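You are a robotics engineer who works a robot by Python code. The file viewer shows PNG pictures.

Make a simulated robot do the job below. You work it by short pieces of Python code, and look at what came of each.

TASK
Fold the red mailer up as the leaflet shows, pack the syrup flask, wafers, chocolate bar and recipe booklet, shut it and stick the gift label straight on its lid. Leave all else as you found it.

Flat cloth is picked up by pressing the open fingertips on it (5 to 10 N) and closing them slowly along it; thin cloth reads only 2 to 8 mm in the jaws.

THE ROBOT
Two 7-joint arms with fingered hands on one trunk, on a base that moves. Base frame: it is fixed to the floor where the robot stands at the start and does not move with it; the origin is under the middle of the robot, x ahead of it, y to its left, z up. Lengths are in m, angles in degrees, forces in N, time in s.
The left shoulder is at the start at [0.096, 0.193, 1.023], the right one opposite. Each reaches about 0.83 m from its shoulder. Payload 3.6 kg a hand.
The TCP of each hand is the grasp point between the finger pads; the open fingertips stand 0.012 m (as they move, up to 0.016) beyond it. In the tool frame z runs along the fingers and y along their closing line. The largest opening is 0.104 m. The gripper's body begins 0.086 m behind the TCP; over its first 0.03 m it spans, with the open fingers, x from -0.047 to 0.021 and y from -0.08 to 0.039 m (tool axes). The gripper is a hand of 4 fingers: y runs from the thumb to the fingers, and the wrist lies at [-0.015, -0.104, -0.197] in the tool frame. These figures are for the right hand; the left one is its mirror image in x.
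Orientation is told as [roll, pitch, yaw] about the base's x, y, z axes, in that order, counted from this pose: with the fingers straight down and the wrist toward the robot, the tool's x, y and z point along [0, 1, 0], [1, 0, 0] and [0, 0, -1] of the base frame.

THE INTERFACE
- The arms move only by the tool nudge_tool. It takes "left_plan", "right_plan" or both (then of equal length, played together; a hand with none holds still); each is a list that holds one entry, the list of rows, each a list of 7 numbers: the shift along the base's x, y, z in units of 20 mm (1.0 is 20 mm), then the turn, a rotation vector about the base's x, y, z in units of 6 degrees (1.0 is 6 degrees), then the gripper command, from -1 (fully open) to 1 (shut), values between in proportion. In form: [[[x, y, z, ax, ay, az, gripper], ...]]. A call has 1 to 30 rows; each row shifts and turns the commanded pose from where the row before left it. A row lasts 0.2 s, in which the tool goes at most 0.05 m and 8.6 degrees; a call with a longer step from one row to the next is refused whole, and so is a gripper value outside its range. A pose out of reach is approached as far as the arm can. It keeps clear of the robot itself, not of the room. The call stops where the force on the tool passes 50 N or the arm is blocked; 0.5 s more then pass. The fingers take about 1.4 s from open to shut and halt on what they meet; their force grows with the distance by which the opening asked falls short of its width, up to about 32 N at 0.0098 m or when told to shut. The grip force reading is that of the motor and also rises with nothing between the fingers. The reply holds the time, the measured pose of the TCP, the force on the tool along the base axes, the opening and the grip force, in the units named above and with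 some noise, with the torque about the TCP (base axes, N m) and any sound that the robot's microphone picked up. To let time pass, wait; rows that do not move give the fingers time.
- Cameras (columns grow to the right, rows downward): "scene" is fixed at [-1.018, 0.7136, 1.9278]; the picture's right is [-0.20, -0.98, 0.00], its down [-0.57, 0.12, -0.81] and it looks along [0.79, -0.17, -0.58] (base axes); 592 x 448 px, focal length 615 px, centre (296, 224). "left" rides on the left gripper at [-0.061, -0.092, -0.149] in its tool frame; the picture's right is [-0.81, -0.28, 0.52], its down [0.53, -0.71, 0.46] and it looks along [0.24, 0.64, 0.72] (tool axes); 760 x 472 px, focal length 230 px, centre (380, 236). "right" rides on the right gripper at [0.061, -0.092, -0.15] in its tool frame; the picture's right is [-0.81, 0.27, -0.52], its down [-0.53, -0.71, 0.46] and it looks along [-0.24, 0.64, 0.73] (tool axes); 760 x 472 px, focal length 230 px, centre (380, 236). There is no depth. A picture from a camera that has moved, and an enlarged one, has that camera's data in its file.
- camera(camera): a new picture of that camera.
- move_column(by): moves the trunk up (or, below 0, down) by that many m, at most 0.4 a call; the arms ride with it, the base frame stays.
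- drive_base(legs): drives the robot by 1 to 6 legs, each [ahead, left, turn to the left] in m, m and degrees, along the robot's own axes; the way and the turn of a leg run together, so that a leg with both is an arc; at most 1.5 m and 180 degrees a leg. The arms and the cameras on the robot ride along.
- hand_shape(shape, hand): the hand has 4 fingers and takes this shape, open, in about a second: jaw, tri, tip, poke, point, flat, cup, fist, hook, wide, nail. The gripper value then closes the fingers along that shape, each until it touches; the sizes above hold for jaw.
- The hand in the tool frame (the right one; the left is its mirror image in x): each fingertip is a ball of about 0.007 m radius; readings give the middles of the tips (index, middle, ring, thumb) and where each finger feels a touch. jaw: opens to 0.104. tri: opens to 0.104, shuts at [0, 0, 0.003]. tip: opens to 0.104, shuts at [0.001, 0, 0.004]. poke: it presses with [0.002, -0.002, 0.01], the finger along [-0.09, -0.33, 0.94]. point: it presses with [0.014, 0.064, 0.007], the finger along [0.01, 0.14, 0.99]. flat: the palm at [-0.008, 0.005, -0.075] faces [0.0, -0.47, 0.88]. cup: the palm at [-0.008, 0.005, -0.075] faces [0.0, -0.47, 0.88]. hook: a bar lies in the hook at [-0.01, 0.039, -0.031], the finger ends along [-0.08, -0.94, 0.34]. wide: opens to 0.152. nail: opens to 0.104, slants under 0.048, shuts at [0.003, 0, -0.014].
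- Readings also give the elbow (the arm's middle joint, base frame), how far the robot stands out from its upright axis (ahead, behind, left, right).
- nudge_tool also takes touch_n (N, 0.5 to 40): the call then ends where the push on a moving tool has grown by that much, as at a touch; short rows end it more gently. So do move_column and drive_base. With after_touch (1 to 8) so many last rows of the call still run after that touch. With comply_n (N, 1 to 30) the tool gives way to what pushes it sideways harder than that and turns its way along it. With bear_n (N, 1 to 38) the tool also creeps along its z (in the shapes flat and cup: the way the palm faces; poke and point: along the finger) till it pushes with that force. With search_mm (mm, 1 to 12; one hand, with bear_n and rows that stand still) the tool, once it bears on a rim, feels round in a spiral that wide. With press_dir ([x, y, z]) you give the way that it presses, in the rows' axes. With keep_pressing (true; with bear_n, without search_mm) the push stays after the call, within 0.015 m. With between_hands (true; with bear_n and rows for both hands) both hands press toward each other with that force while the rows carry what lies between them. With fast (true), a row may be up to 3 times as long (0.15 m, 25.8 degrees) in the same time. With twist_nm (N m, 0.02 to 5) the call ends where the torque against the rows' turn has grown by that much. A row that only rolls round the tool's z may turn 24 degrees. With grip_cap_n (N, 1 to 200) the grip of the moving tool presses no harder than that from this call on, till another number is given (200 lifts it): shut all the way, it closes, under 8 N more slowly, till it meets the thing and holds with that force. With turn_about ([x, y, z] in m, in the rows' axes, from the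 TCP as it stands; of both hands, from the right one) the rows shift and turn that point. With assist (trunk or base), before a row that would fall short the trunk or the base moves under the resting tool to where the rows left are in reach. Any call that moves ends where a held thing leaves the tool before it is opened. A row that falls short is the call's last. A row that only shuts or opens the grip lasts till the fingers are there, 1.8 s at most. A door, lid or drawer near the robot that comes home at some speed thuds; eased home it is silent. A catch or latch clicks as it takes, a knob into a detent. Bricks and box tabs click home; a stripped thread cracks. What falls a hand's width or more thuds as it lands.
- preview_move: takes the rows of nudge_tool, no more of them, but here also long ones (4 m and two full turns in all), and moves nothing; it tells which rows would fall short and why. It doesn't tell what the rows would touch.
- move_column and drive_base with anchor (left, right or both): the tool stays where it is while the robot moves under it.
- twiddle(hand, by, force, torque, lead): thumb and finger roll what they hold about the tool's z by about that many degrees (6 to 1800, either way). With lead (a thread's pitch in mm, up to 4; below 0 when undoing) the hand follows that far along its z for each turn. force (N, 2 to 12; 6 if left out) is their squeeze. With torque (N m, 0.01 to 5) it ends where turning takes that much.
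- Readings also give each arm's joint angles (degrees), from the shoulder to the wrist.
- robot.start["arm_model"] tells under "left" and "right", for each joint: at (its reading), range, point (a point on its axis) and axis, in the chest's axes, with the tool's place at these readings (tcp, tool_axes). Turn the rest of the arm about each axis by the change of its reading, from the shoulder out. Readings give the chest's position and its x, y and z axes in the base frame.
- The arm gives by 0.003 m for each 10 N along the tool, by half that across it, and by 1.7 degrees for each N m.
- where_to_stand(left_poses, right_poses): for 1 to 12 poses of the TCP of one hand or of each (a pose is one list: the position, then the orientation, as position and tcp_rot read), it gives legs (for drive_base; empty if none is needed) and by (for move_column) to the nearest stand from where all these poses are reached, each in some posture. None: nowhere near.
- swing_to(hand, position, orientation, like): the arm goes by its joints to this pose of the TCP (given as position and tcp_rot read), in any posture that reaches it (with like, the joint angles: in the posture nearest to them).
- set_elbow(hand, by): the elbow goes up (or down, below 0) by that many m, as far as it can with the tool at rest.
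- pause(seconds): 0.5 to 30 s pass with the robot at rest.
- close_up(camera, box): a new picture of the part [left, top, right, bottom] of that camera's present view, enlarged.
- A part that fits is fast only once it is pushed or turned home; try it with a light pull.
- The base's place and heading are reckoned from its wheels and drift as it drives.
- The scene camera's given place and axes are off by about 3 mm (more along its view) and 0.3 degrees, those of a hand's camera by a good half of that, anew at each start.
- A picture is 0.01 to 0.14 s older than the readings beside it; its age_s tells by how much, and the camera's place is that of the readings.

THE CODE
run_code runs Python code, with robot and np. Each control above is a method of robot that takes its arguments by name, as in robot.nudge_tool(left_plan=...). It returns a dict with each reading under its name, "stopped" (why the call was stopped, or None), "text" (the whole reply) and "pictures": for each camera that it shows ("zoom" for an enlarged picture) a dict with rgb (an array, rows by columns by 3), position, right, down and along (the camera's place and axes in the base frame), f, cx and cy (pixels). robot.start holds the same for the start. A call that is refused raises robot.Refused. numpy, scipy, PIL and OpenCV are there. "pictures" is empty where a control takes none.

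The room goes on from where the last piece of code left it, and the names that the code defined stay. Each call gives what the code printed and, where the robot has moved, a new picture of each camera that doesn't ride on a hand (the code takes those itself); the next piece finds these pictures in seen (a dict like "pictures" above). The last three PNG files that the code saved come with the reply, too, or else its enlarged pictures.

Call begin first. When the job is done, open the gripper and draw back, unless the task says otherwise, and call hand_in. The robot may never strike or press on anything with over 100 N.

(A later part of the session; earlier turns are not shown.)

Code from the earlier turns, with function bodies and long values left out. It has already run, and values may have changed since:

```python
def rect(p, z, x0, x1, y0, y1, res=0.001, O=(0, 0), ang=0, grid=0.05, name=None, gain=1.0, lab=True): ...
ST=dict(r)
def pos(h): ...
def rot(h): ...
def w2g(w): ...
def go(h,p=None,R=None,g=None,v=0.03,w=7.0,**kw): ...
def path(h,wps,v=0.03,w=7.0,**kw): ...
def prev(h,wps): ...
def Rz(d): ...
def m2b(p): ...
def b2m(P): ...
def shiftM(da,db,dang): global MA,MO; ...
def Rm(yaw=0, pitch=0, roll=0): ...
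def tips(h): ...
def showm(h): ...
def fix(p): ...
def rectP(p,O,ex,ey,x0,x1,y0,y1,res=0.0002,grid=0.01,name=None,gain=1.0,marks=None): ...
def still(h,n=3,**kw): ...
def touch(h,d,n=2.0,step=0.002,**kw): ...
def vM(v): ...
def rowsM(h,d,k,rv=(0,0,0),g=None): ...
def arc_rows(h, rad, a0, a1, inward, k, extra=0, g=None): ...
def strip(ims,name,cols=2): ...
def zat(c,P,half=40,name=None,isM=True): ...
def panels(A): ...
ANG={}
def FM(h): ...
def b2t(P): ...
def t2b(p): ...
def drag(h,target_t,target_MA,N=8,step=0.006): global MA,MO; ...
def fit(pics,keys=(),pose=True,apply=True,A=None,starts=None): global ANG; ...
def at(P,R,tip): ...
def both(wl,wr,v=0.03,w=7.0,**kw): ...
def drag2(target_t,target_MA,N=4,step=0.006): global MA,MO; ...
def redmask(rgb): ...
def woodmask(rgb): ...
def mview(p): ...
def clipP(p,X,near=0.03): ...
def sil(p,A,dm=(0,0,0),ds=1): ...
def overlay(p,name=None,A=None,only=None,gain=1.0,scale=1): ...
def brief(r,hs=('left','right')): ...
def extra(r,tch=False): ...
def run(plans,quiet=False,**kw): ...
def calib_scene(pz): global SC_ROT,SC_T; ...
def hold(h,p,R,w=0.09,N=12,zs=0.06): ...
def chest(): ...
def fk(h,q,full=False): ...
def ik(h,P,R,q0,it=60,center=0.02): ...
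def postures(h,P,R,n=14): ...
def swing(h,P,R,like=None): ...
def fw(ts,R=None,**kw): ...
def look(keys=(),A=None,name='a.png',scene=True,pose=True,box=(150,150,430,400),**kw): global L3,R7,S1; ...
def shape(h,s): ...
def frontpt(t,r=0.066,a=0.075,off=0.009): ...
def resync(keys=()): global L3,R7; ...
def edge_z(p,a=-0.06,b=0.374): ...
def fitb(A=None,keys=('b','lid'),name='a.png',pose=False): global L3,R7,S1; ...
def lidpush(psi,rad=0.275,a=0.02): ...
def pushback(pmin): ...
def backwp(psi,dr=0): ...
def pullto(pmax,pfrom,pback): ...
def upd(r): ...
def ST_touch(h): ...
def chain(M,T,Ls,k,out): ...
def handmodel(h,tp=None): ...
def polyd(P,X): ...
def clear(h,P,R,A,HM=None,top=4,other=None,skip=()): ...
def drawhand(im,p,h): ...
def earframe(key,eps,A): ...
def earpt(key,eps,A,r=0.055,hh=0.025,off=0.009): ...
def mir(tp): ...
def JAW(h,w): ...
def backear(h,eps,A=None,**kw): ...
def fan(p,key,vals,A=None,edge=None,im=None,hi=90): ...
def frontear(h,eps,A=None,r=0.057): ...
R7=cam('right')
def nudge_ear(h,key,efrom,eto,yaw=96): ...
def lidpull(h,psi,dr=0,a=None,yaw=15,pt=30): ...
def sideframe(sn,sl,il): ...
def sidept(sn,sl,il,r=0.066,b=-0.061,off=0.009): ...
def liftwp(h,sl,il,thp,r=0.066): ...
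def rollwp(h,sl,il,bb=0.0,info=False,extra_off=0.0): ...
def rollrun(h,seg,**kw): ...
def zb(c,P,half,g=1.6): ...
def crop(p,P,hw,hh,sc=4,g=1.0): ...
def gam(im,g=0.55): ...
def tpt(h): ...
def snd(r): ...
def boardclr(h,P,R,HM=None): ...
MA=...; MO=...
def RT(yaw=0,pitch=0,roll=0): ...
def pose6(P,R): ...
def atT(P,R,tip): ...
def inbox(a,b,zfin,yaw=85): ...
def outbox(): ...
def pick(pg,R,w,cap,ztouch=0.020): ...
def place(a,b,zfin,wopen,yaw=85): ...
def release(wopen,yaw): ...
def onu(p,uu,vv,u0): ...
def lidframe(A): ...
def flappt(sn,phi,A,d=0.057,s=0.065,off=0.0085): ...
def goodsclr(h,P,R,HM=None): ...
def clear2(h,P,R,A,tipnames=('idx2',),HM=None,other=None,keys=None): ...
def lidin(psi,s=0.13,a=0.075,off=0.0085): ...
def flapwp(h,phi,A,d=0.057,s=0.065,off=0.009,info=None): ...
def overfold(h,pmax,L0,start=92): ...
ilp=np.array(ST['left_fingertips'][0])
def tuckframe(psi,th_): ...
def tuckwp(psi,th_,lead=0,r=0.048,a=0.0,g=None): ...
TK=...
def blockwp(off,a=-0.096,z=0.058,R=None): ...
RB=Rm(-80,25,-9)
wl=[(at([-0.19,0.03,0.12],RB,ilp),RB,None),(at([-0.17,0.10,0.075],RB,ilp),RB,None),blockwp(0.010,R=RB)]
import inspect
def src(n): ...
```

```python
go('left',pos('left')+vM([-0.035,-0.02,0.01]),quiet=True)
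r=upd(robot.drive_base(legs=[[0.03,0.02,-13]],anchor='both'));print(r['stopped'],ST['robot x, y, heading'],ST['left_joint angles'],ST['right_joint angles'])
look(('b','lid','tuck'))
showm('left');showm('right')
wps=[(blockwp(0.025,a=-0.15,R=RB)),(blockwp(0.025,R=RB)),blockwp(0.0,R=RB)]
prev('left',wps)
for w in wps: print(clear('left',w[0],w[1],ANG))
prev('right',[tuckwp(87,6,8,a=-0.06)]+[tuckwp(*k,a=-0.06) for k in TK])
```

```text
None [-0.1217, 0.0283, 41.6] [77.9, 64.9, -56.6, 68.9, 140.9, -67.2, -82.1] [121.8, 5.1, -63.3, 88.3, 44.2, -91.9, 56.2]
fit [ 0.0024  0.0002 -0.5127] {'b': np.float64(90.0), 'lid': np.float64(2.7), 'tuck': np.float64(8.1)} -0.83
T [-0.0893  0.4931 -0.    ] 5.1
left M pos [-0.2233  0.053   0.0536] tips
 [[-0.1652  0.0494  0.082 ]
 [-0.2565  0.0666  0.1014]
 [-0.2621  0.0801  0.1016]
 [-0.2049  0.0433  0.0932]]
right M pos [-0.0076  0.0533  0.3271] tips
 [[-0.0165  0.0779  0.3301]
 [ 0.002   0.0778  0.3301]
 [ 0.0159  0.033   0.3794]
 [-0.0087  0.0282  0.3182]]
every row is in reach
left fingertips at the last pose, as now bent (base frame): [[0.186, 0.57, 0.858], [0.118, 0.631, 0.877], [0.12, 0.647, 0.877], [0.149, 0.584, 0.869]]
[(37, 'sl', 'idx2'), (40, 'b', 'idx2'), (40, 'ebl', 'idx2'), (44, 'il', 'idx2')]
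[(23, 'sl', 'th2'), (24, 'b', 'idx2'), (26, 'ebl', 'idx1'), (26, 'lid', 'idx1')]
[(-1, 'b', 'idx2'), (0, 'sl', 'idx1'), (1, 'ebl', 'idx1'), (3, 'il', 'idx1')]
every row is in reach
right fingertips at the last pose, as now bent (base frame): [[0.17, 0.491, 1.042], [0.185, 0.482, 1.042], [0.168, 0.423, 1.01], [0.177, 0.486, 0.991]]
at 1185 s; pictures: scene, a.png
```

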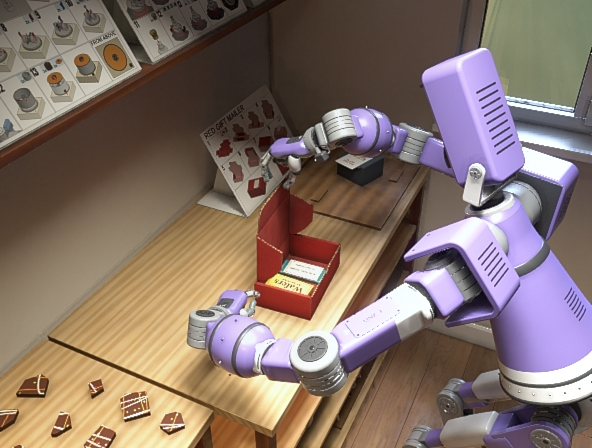

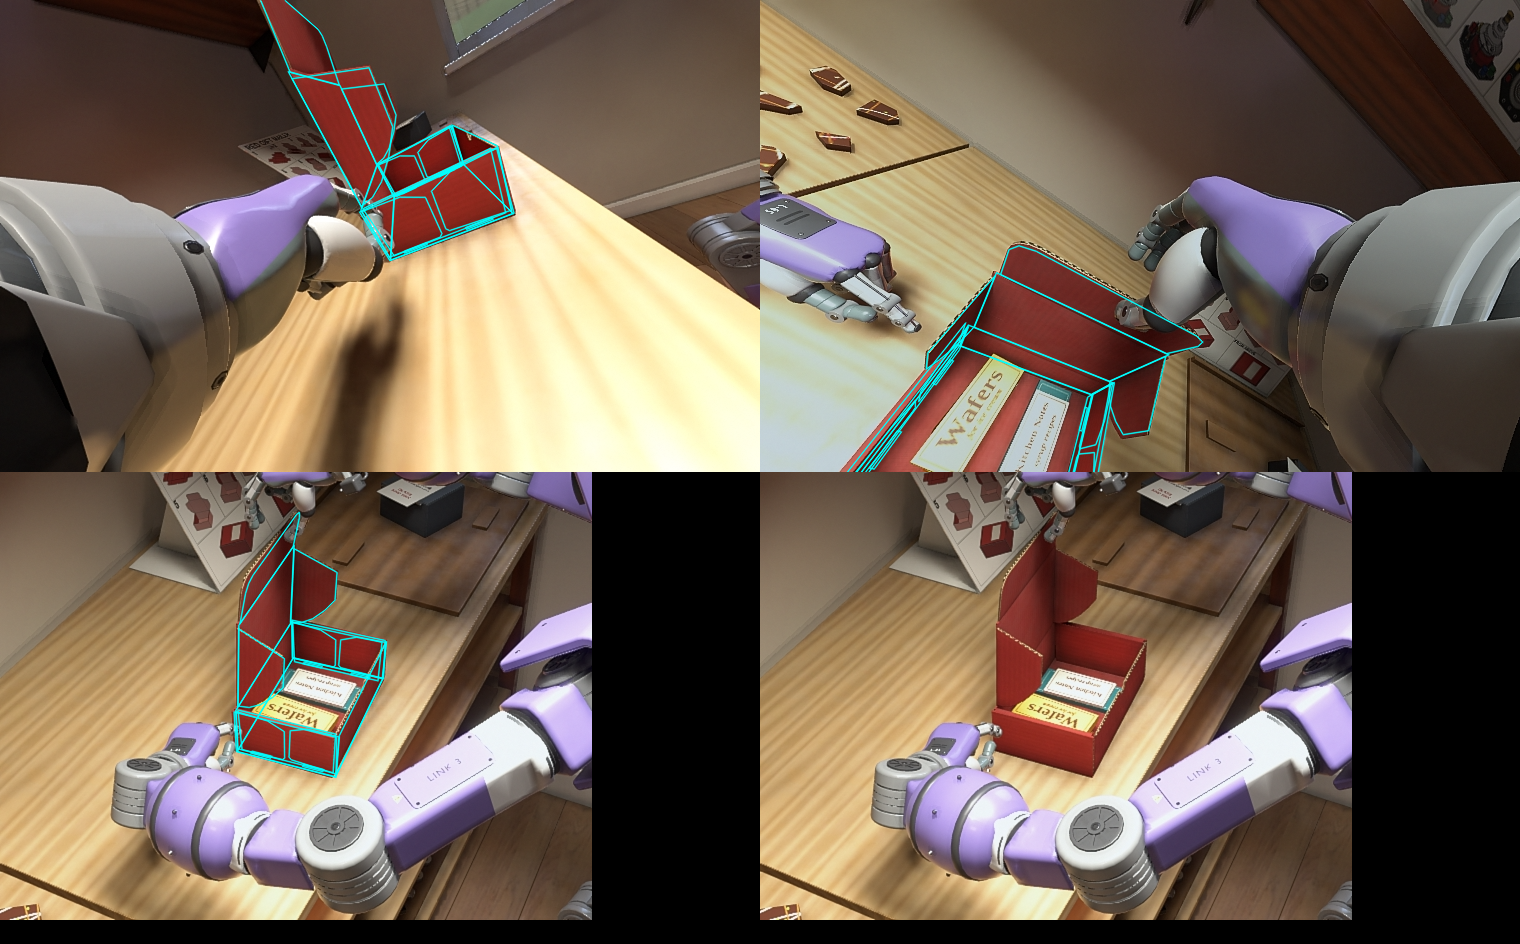

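```python
path('left',[(blockwp(0.025,a=-0.15,R=RB)),(blockwp(0.022,R=RB)),blockwp(0.006,R=RB)],v=0.015,quiet=True)
still('left',2,quiet=True)
for i in range(5):
    r=go('left',pos('left')+vM([0,-0.0015,0]),quiet=True)
    print(tips('left')[0],tpt('left'),FM('left'))
    if ST['left_touch'] and any(t is not None for t in ST['left_touch']): break
look(('b','lid','tuck'))
```

```text
[-0.0958  0.0896  0.0583] [] [ 0.0727 -0.3078  0.    ]
[-0.0964  0.0867  0.0582] [] [-0.8057 -0.0278  0.7   ]
[-0.0953  0.0861  0.0571] [] [ 0.1778 -0.4779  0.1   ]
[-0.0959  0.0839  0.058 ] [] [-0.3031  0.8707 -0.5   ]
[-0.0952  0.0822  0.058 ] [] [ 0.7284 -0.6078  0.3   ]
fit [-0.0005 -0.0004  0.1987] {'b': np.float64(90.3), 'lid': np.float64(2.4), 'tuck': np.float64(7.3)} -0.839
T [-0.0898  0.4927 -0.    ] 5.3
at 1191 s; pictures: scene, a.png
```

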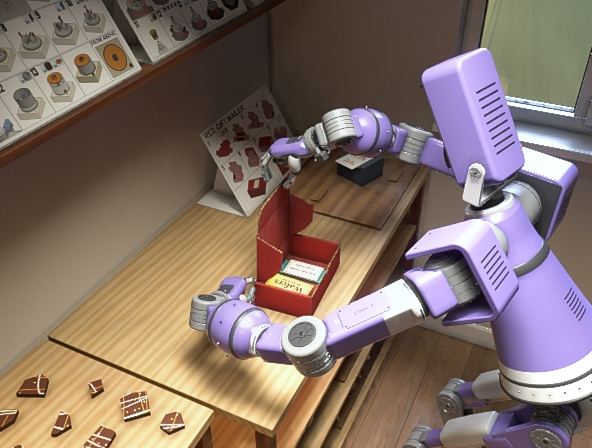

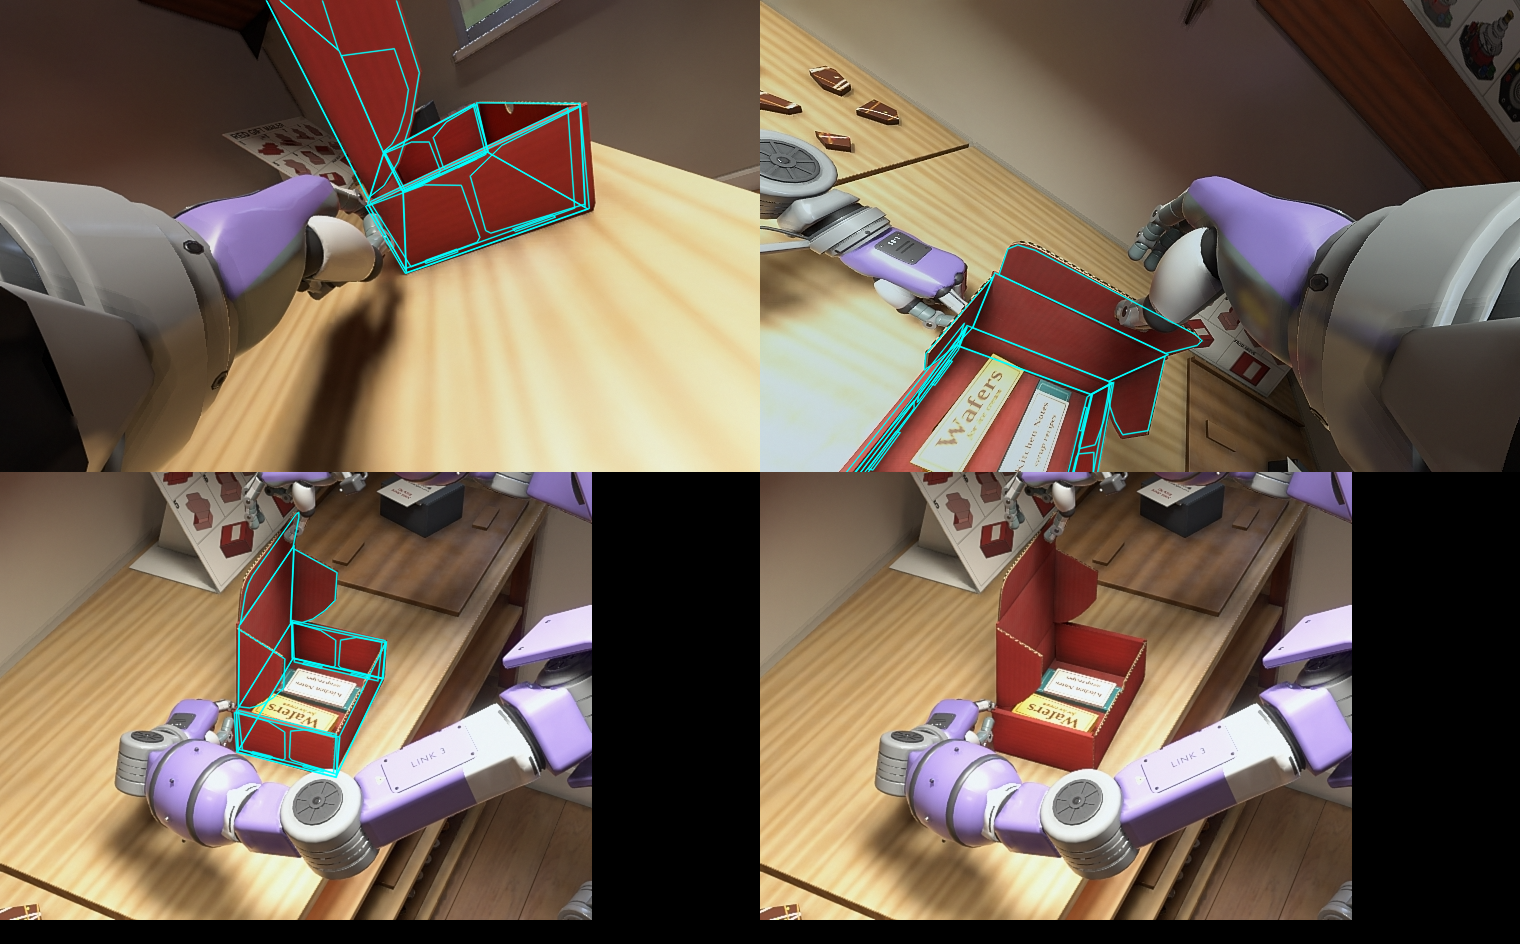

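```python
HMc=handmodel('right',[[0.008,0.004,0.004],[-0.008,0.004,0.004],[-0.0244,-0.0061,-0.0554],[0,-0.013,0.003]])
TK2=[(87.3,8,6),(87,16,8),(86.5,25,8),(86,35,5),(85,50,0),(84,65,-6),(83,80,-11),(82.5,90,-15),(82,100,-18)]
for k in TK2:
    P,R,_=tuckwp(*k,a=-0.068);A=tuckframe(k[0],k[1])[3]
    print(k,clear('right',P,R,A,HM=HMc,skip=('tuck',),top=3,other=('left',pos('left'),rot('left'),None)))
w0=tuckwp(87.3,7,6,a=-0.068,r=0.10);w1=tuckwp(87.3,7,6,a=-0.068)
path('right',[w0],quiet=True);path('right',[w1],v=0.015,quiet=True)
print(tpt('right'),FM('right'));showm('right')
look(('b','lid','tuck'))
```

```text
(87.3, 8, 6) [(39, 'lid', 'th2'), (54, 'dl', 'idx2'), (163, 'OTHER palm', 'idx2')]
(87, 16, 8) [(39, 'lid', 'th2'), (55, 'dl', 'idx2'), (164, 'OTHER palm', 'idx2')]
(86.5, 25, 8) [(39, 'lid', 'th2'), (54, 'dl', 'idx2'), (163, 'OTHER palm', 'th2')]
(86, 35, 5) [(39, 'lid', 'th2'), (54, 'dl', 'idx2'), (161, 'OTHER palm', 'th2')]
(85, 50, 0) [(39, 'lid', 'mid2'), (51, 'dl', 'th2'), (156, 'OTHER palm', 'th2')]
(84, 65, -6) [(38, 'lid', 'mid2'), (46, 'dl', 'th2'), (149, 'OTHER palm', 'th2')]
(83, 80, -11) [(37, 'lid', 'mid2'), (40, 'dl', 'th2'), (109, 'f', 'wrist')]
(82.5, 90, -15) [(36, 'dl', 'idx2'), (37, 'lid', 'idx2'), (85, 'f', 'wrist')]
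(82, 100, -18) [(32, 'dl', 'idx2'), (36, 'lid', 'mid2'), (57, 'f', 'wrist')]
[] [-0.0603 -0.8581 -0.8   ]
right M pos [-0.0665  0.0656  0.2781] tips
 [[-0.0762  0.0898  0.2818]
 [-0.0577  0.0904  0.2817]
 [-0.0421  0.0448  0.3298]
 [-0.0667  0.0407  0.2685]]
fit [-0.0012  0.0012 -0.1241] {'b': np.float64(91.1), 'lid': np.float64(2.4), 'tuck': np.float64(5.4)} -0.815
T [-0.0911  0.4938 -0.    ] 5.2
at 1193 s; pictures: scene, a.png
```

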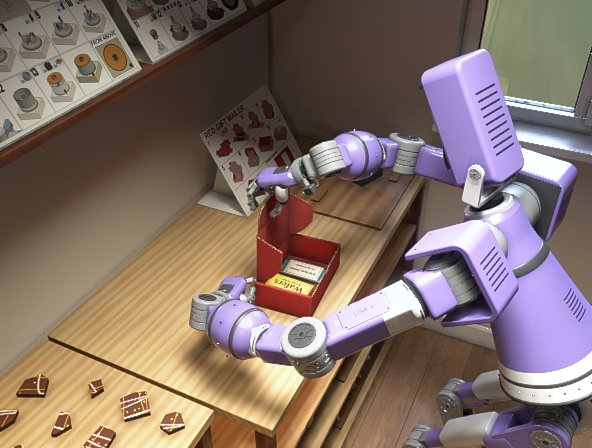

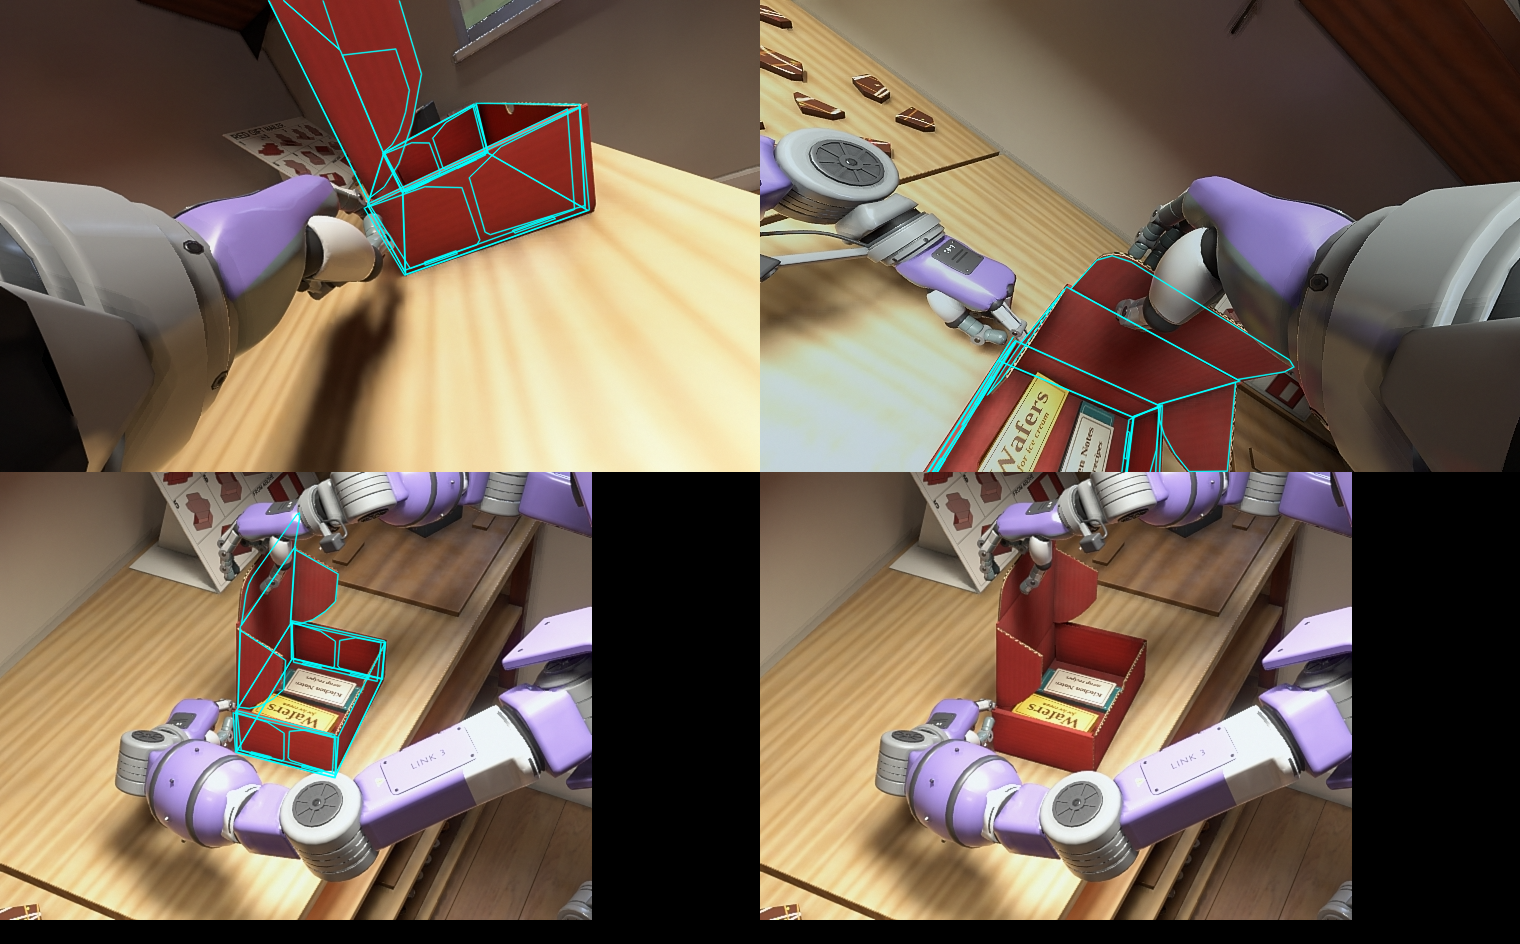

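```python
def tw(psi,th_,lead,dz=0.0,a=-0.068,r=0.050):
    P,R,_=tuckwp(psi,th_,lead,r=r,a=a);O,e,n,A=tuckframe(psi,th_);q=O+r*e;hh=lidframe(A)[0];d=(hh-q);d/=np.linalg.norm(d)
    return (P+vM(d*dz),R,None)
psi0=180-ANG['b']-ANG['lid'];print(psi0)
path('right',[tw(psi0,6,10)],quiet=True)
r=go('right',g=1,grip_cap_n=30,quiet=True);still('right',3,quiet=True)
print(ST['right_grip_width'],ST['right_gripper_force'],tpt('right'),FM('right'))
P0=pos('right').copy()
for (ps,t,ld,dz) in [(psi0,8,14,0.003),(psi0,14,16,0.005),(psi0,22,16,0.006),(psi0-0.5,30,14,0.006)]:
    r=path('right',[tw(ps,t,ld,dz)],v=0.003,w=3,quiet=True);still('right',2,quiet=True)
    print(t,FM('right'),FM('left'),tpt('right'),tpt('left'),ST['right_grip_width'])
    if np.linalg.norm(FM('right'))>26: break
look(('b','lid','tuck'),A={'tuck':25})
```

```text
86.43053235164987
0.0 30.4 [array([-0.0771,  0.0633,  0.2795]), array([-0.0602,  0.0632,  0.2793]), None, array([-0.069 ,  0.0591,  0.2773])] [-0.3207 -0.4326  0.1   ]
8 [-1.2245 -0.8721  2.6   ] [ 0.7147 -0.9691 -0.3   ] [array([-0.0788,  0.0631,  0.2792]), array([-0.0599,  0.0631,  0.2783]), None, array([-0.0713,  0.0618,  0.2764])] [] 0.0
14 [-4.2714  0.0693  8.3   ] [-0.3999  0.4583 -1.1   ] [array([-0.078 ,  0.0554,  0.2781]), array([-0.0622,  0.0548,  0.2772]), None, array([-0.0701,  0.0536,  0.2744])] [] 0.0
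22 [-4.4605 -1.3393 10.8   ] [0.0188 1.3037 0.3   ] [array([-0.0752,  0.05  ,  0.2772]), array([-0.06  ,  0.0512,  0.2768]), None, array([-0.0688,  0.0484,  0.2737])] [array([-0.1047,  0.0759,  0.0737]), None, None, None] 0.0
30 [-4.6694 -2.5253 14.3   ] [1.4265 2.6411 0.7   ] [array([-0.075 ,  0.04  ,  0.2729]), array([-0.0609,  0.0403,  0.2724]), None, array([-0.0684,  0.0392,  0.271 ])] [array([-0.1049,  0.0757,  0.0741]), None, None, None] 0.0
fit [0.0024 0.0015 0.3331] {'b': np.float64(90.3), 'lid': np.float64(3.5), 'tuck': np.float64(30.1)} -0.817
T [-0.0888  0.4955 -0.    ] 5.5
at 1204 s; pictures: scene, a.png
```

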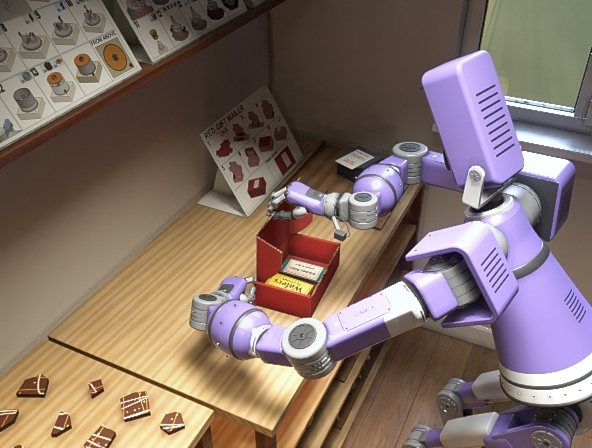

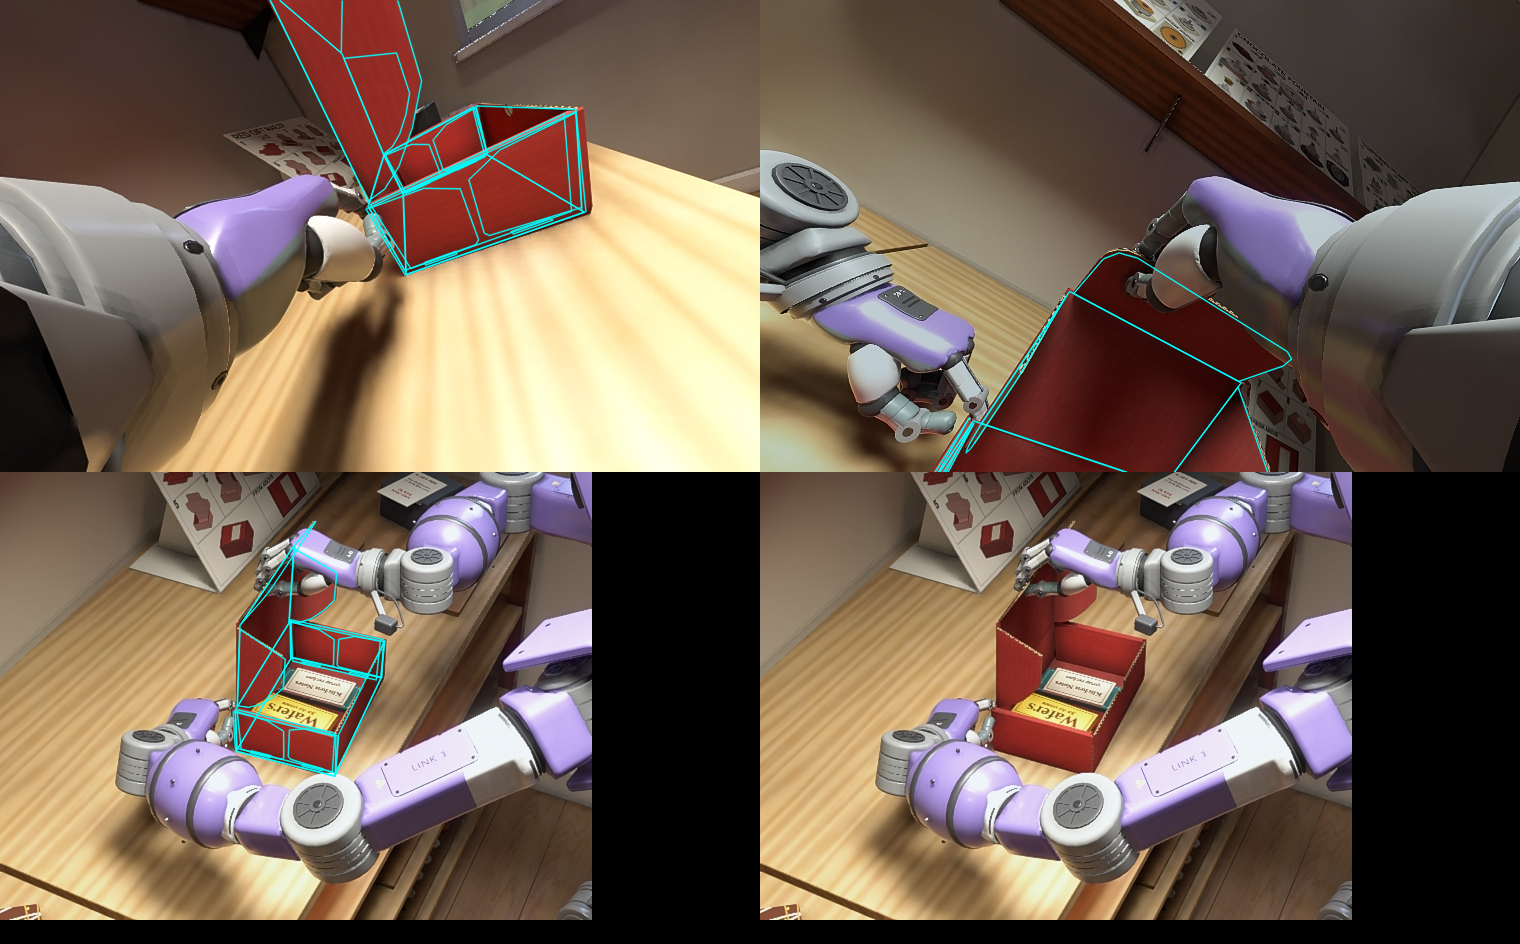

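```python
def rel_tuck(k0,k1,extra=(0,0,0),r=0.049):
    a=tuckwp(*k0,r=r);b=tuckwp(*k1,r=r)
    dR=b[1]@a[1].T
    return (pos('right')+b[0]-a[0]+vM(extra),dR@rot('right'),None)
ks=[(86,30,14),(85.5,40,9),(85,50,4),(84.5,60,-1),(84,70,-6),(83.5,80,-10)]
for i in range(1,len(ks)):
    ex=[-0.0005 if FM('right')[0]<-2.5 else 0,0,0]
    r=path('right',[rel_tuck(ks[i-1],ks[i],ex)],v=0.003,w=3,quiet=True);still('right',2,quiet=True)
    print(ks[i],FM('right'),FM('left'),tpt('right'),tpt('left'),ST['right_grip_width'])
    if np.linalg.norm(FM('right'))>24 or r['stopped']: break
look(('b','lid','tuck'),A={'tuck':78,'lid':6})
```

```text
(85.5, 40, 9) [-4.13   -0.5224  8.2   ] [0.613 0.724 1.1  ] [array([-0.0797,  0.0325,  0.2616]), array([-0.0611,  0.0314,  0.2603]), None, array([-0.0706,  0.0292,  0.2596])] [array([-0.1068,  0.0739,  0.0733]), None, None, None] 0.0
(85, 50, 4) [-4.8434 -1.6587  9.1   ] [ 0.7469  1.2736 -0.2   ] [array([-0.0775,  0.0245,  0.2541]), array([-0.0613,  0.0242,  0.2534]), None, array([-0.0696,  0.0217,  0.2508])] [array([-0.1073,  0.0743,  0.0731]), None, None, None] 0.0001
(84.5, 60, -1) [-3.8666 -1.5327  7.    ] [ 0.1453  1.4929 -0.7   ] [array([-0.0777,  0.017 ,  0.2443]), array([-0.0617,  0.0179,  0.2442]), None, array([-0.0691,  0.0148,  0.2426])] [array([-0.108 ,  0.0758,  0.0738]), None, None, None] 0.0001
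(84, 70, -6) [-3.8816 -1.8929  7.8   ] [0.2272 2.128  0.1   ] [array([-0.0781,  0.0143,  0.2366]), array([-0.0631,  0.0174,  0.2364]), None, array([-0.0706,  0.011 ,  0.2342])] [array([-0.1072,  0.0756,  0.073 ]), None, None, None] 0.0001
(83.5, 80, -10) [-2.4406 -1.9528 10.2   ] [ 1.0552  1.3441 -0.2   ] [array([-0.0788,  0.0105,  0.2291]), array([-0.0632,  0.0149,  0.2293]), None, array([-0.0696,  0.0076,  0.2259])] [array([-0.1076,  0.0754,  0.0741]), None, None, None] 0.0
fit [ 0.0003 -0.0004 -0.1456] {'b': np.float64(91.3), 'lid': np.float64(4.0), 'tuck': np.float64(87.5)} -0.834
T [-0.0885  0.4951 -0.    ] 5.3
at 1214 s; pictures: scene, a.png
```

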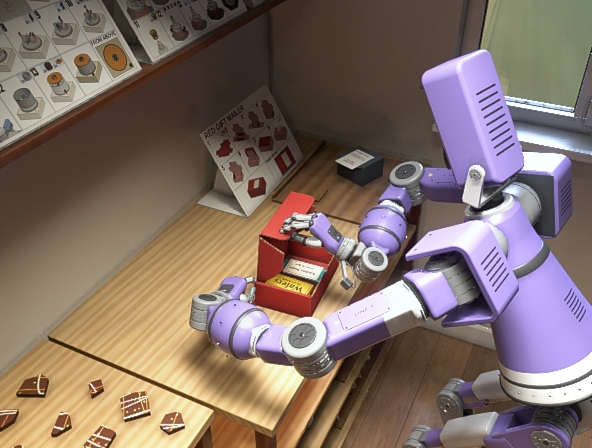

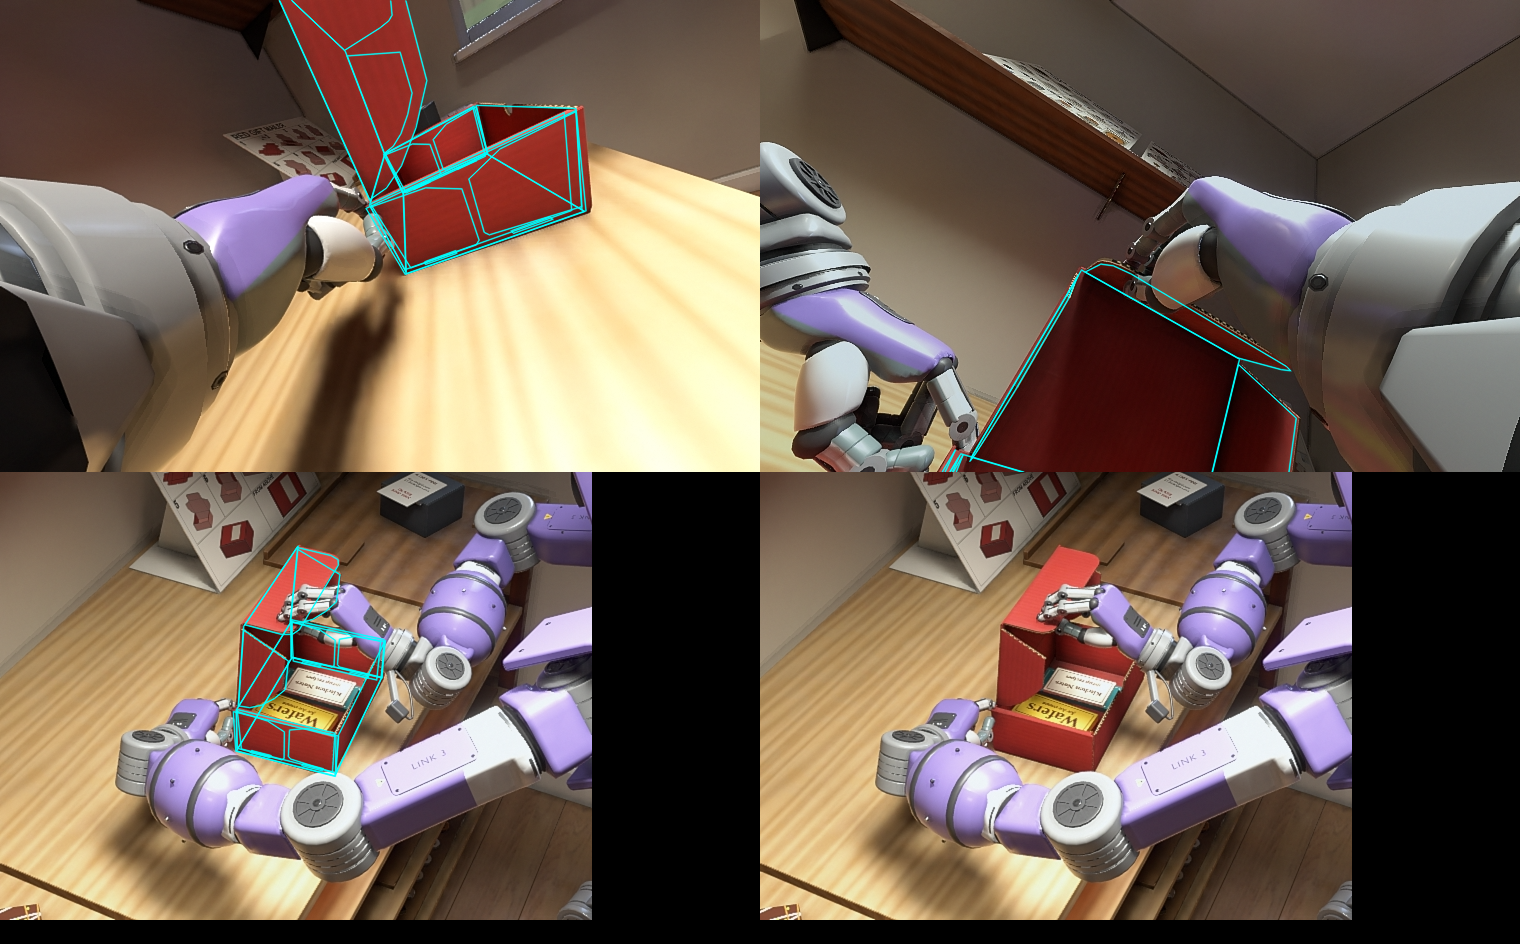

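```python
ks=[(84.5,87,-17),(84,94,-19),(83.5,100,-21)]
for i in range(1,len(ks)):
    r=path('right',[rel_tuck(ks[i-1],ks[i],r=0.052)],v=0.003,w=3,quiet=True);still('right',2,quiet=True)
    print(ks[i],FM('right'),FM('left'),tpt('right'),tpt('left'),ST['right_grip_width'])
look(('b','lid','tuck'),A={'tuck':100,'lid':6},name='b.png')
ks=[(83.5,100,-21),(84,90,-16),(84.5,80,-11),(85,70,-6),(85.5,62,-2)]
for i in range(1,len(ks)):
    r=path('right',[rel_tuck(ks[i-1],ks[i],r=0.052)],v=0.003,w=3,quiet=True);still('right',2,quiet=True)
    print(ks[i],FM('right'),FM('left'),tpt('right'),tpt('left'),ST['right_grip_width'])
    if FM('right')[2]<0.5: break
go('right',g=w2g(0.035),quiet=True);still('right',2,quiet=True)
print(tpt('right'))
look(('b','lid','tuck'),A={'tuck':62,'lid':4})
```

```text
(84, 94, -19) [-1.2745 -1.3659 11.5   ] [0.2077 1.7683 0.6   ] [array([-0.0797,  0.0113,  0.2221]), array([-0.0647,  0.0147,  0.223 ]), None, array([-0.0724,  0.007 ,  0.2191])] [array([-0.1083,  0.075 ,  0.0732]), None, None, None] 0.0
(83.5, 100, -21) [-1.7111 -0.4607 12.1   ] [ 1.1511  1.7593 -0.1   ] [array([-0.0785,  0.0095,  0.2188]), array([-0.0628,  0.0139,  0.2186]), None, array([-0.0716,  0.0041,  0.2135])] [array([-0.1077,  0.0762,  0.0731]), None, None, None] 0.0
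fit [-0.0004  0.0003  0.1355] {'b': np.float64(91.1), 'lid': np.float64(5.2), 'tuck': np.float64(96.6)} -0.817
T [-0.0889  0.4954 -0.    ] 5.5
(84, 90, -16) [-0.2341 -0.9619  6.5   ] [0.5387 1.6155 0.1   ] [array([-0.0796,  0.0112,  0.2242]), array([-0.0634,  0.0146,  0.224 ]), None, array([-0.0711,  0.0083,  0.2209])] [array([-0.1086,  0.0754,  0.0723]), None, None, None] 0.0002
(84.5, 80, -11) [-0.7688 -0.4679  3.9   ] [ 0.6092  1.3072 -0.3   ] [array([-0.0801,  0.0141,  0.2306]), array([-0.0639,  0.0166,  0.2314]), None, array([-0.0722,  0.0104,  0.2287])] [array([-0.1066,  0.076 ,  0.072 ]), None, None, None] 0.0
(85, 70, -6) [-1.9237  0.4682  3.    ] [ 0.2526  0.739  -0.7   ] [array([-0.0816,  0.015 ,  0.2394]), array([-0.064 ,  0.0157,  0.2389]), None, array([-0.0734,  0.0132,  0.2374])] [array([-0.1062,  0.076 ,  0.0714]), None, None, None] 0.0
(85.5, 62, -2) [0.6463 0.8615 0.8   ] [ 0.353   1.1513 -1.1   ] [array([-0.079 ,  0.0208,  0.2449]), array([-0.06  ,  0.0209,  0.2447]), None, array([-0.0705,  0.0168,  0.2429])] [] 0.0
[]
fit [ 0.0012 -0.0011  0.0137] {'b': np.float64(90.0), 'lid': np.float64(3.3), 'tuck': np.float64(69.6)} -0.824
T [-0.0876  0.4944 -0.    ] 5.5
at 1227 s; pictures: scene, b.png, a.png
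```

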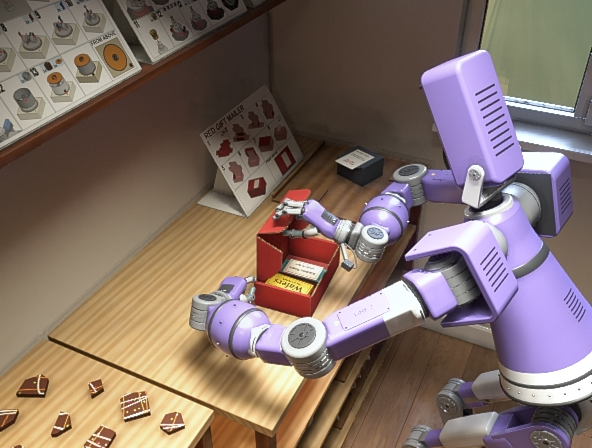

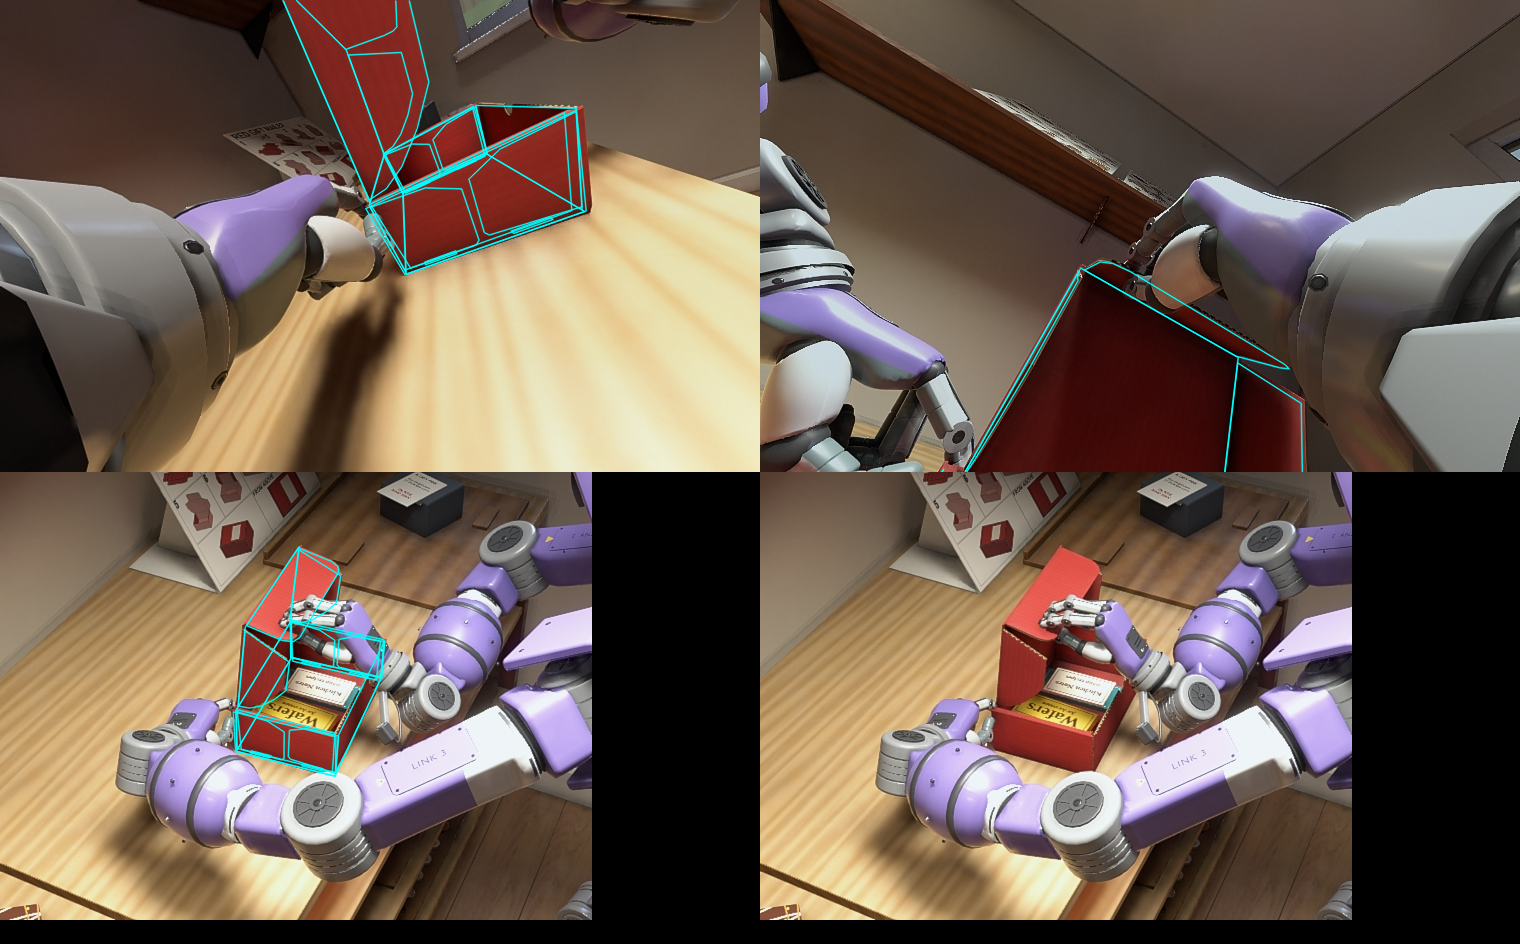

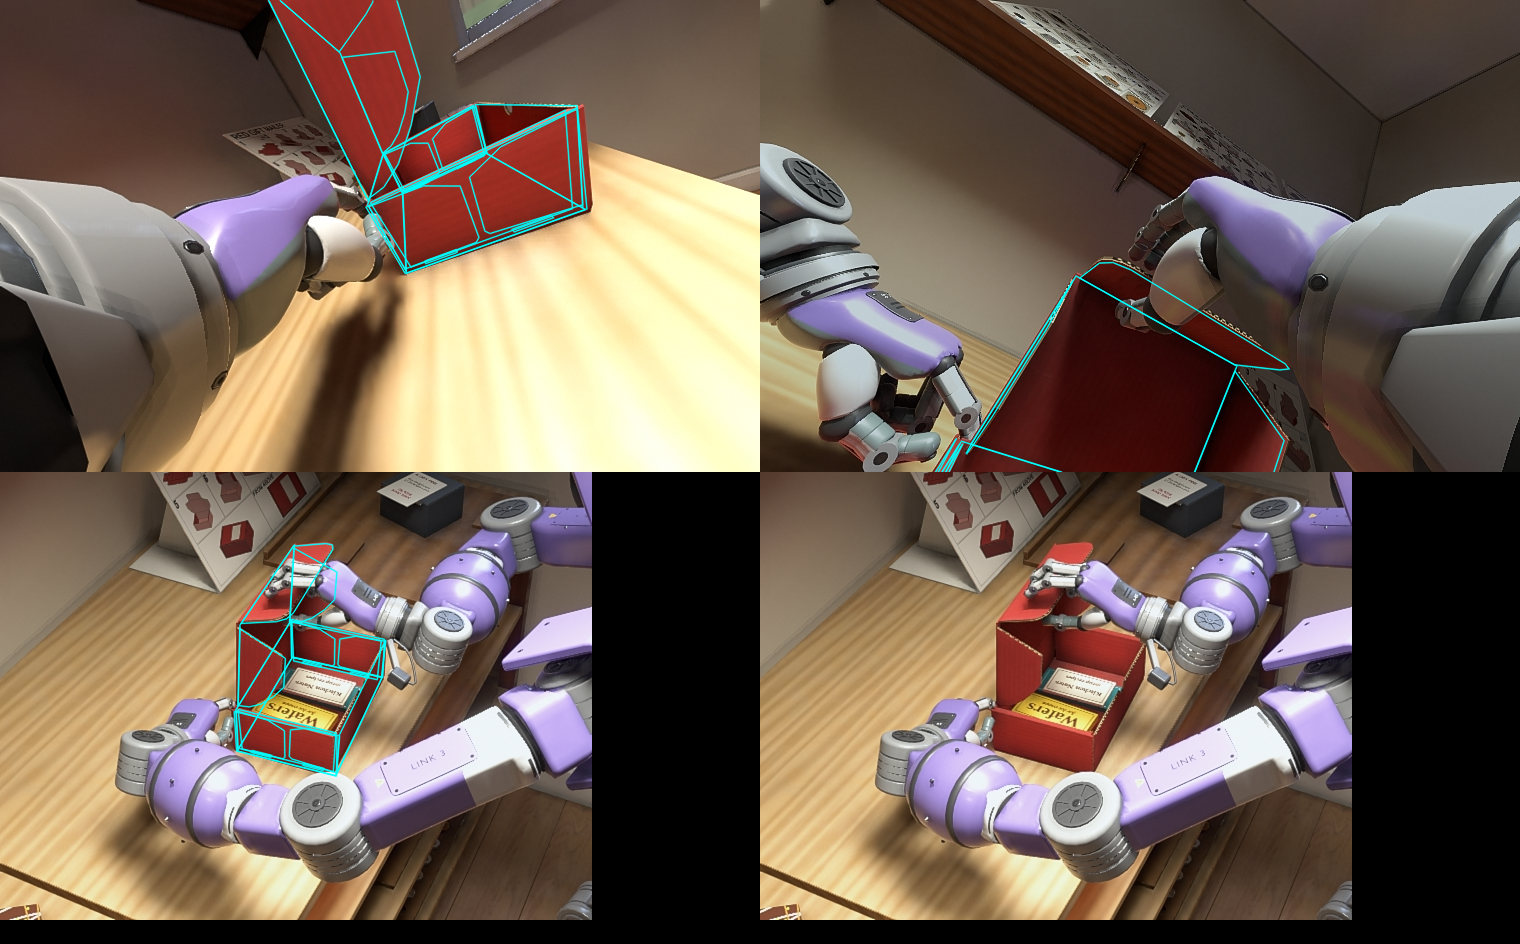

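```python
O,e,n,A=tuckframe(86.7,68)
path('right',[(pos('right')+vM(e*0.06),None,None)],v=0.015,quiet=True)
R=Rm(0,20)
wp=[(m2b([-0.02,-0.09,0.30]),Rm(0,45),None),(m2b([0.03,0.0,0.33]),Rm(0,0),None)]
r=prev('right',wp)
path('right',wp,quiet=True)
look(('b','lid','tuck','dl','dr','f'),name='b.png')
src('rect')
im=[rect(R7,z,-0.13,0.13,-0.10,0.10,0.0004) for z in(0.037,0.018)]
print(type(im[0]))
strip([gam(i) for i in im],'a.png')
```

```text
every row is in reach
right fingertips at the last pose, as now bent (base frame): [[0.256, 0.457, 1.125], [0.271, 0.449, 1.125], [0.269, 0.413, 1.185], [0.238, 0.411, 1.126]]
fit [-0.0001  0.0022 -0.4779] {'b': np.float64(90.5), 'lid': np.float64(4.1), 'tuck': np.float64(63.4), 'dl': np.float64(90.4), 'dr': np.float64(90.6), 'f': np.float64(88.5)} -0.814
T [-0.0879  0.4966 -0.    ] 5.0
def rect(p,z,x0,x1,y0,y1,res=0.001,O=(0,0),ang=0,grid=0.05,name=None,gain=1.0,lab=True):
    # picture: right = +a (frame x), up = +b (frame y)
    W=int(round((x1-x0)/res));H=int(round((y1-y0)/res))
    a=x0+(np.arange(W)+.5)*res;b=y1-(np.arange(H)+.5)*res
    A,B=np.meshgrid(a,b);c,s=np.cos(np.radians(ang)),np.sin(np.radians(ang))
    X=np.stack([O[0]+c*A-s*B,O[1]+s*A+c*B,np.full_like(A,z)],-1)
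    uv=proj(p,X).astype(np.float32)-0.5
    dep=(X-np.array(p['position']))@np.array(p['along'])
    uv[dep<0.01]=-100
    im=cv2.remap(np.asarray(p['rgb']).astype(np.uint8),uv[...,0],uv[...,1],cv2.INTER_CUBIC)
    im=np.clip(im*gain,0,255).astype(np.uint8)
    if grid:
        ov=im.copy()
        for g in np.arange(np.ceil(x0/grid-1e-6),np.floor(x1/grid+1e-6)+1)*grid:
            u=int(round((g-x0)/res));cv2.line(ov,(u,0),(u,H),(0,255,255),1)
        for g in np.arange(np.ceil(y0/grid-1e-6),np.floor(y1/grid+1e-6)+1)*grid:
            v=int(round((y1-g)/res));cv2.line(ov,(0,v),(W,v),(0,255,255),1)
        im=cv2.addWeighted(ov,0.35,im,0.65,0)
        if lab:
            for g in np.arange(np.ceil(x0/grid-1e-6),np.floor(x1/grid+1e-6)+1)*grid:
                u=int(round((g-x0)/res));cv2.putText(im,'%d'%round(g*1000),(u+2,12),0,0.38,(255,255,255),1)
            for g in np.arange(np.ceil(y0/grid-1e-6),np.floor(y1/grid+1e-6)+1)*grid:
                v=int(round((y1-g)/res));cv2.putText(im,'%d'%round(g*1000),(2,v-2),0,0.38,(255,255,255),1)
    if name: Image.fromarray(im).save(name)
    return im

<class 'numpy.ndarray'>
at 1232 s; pictures: scene, b.png, a.png
```

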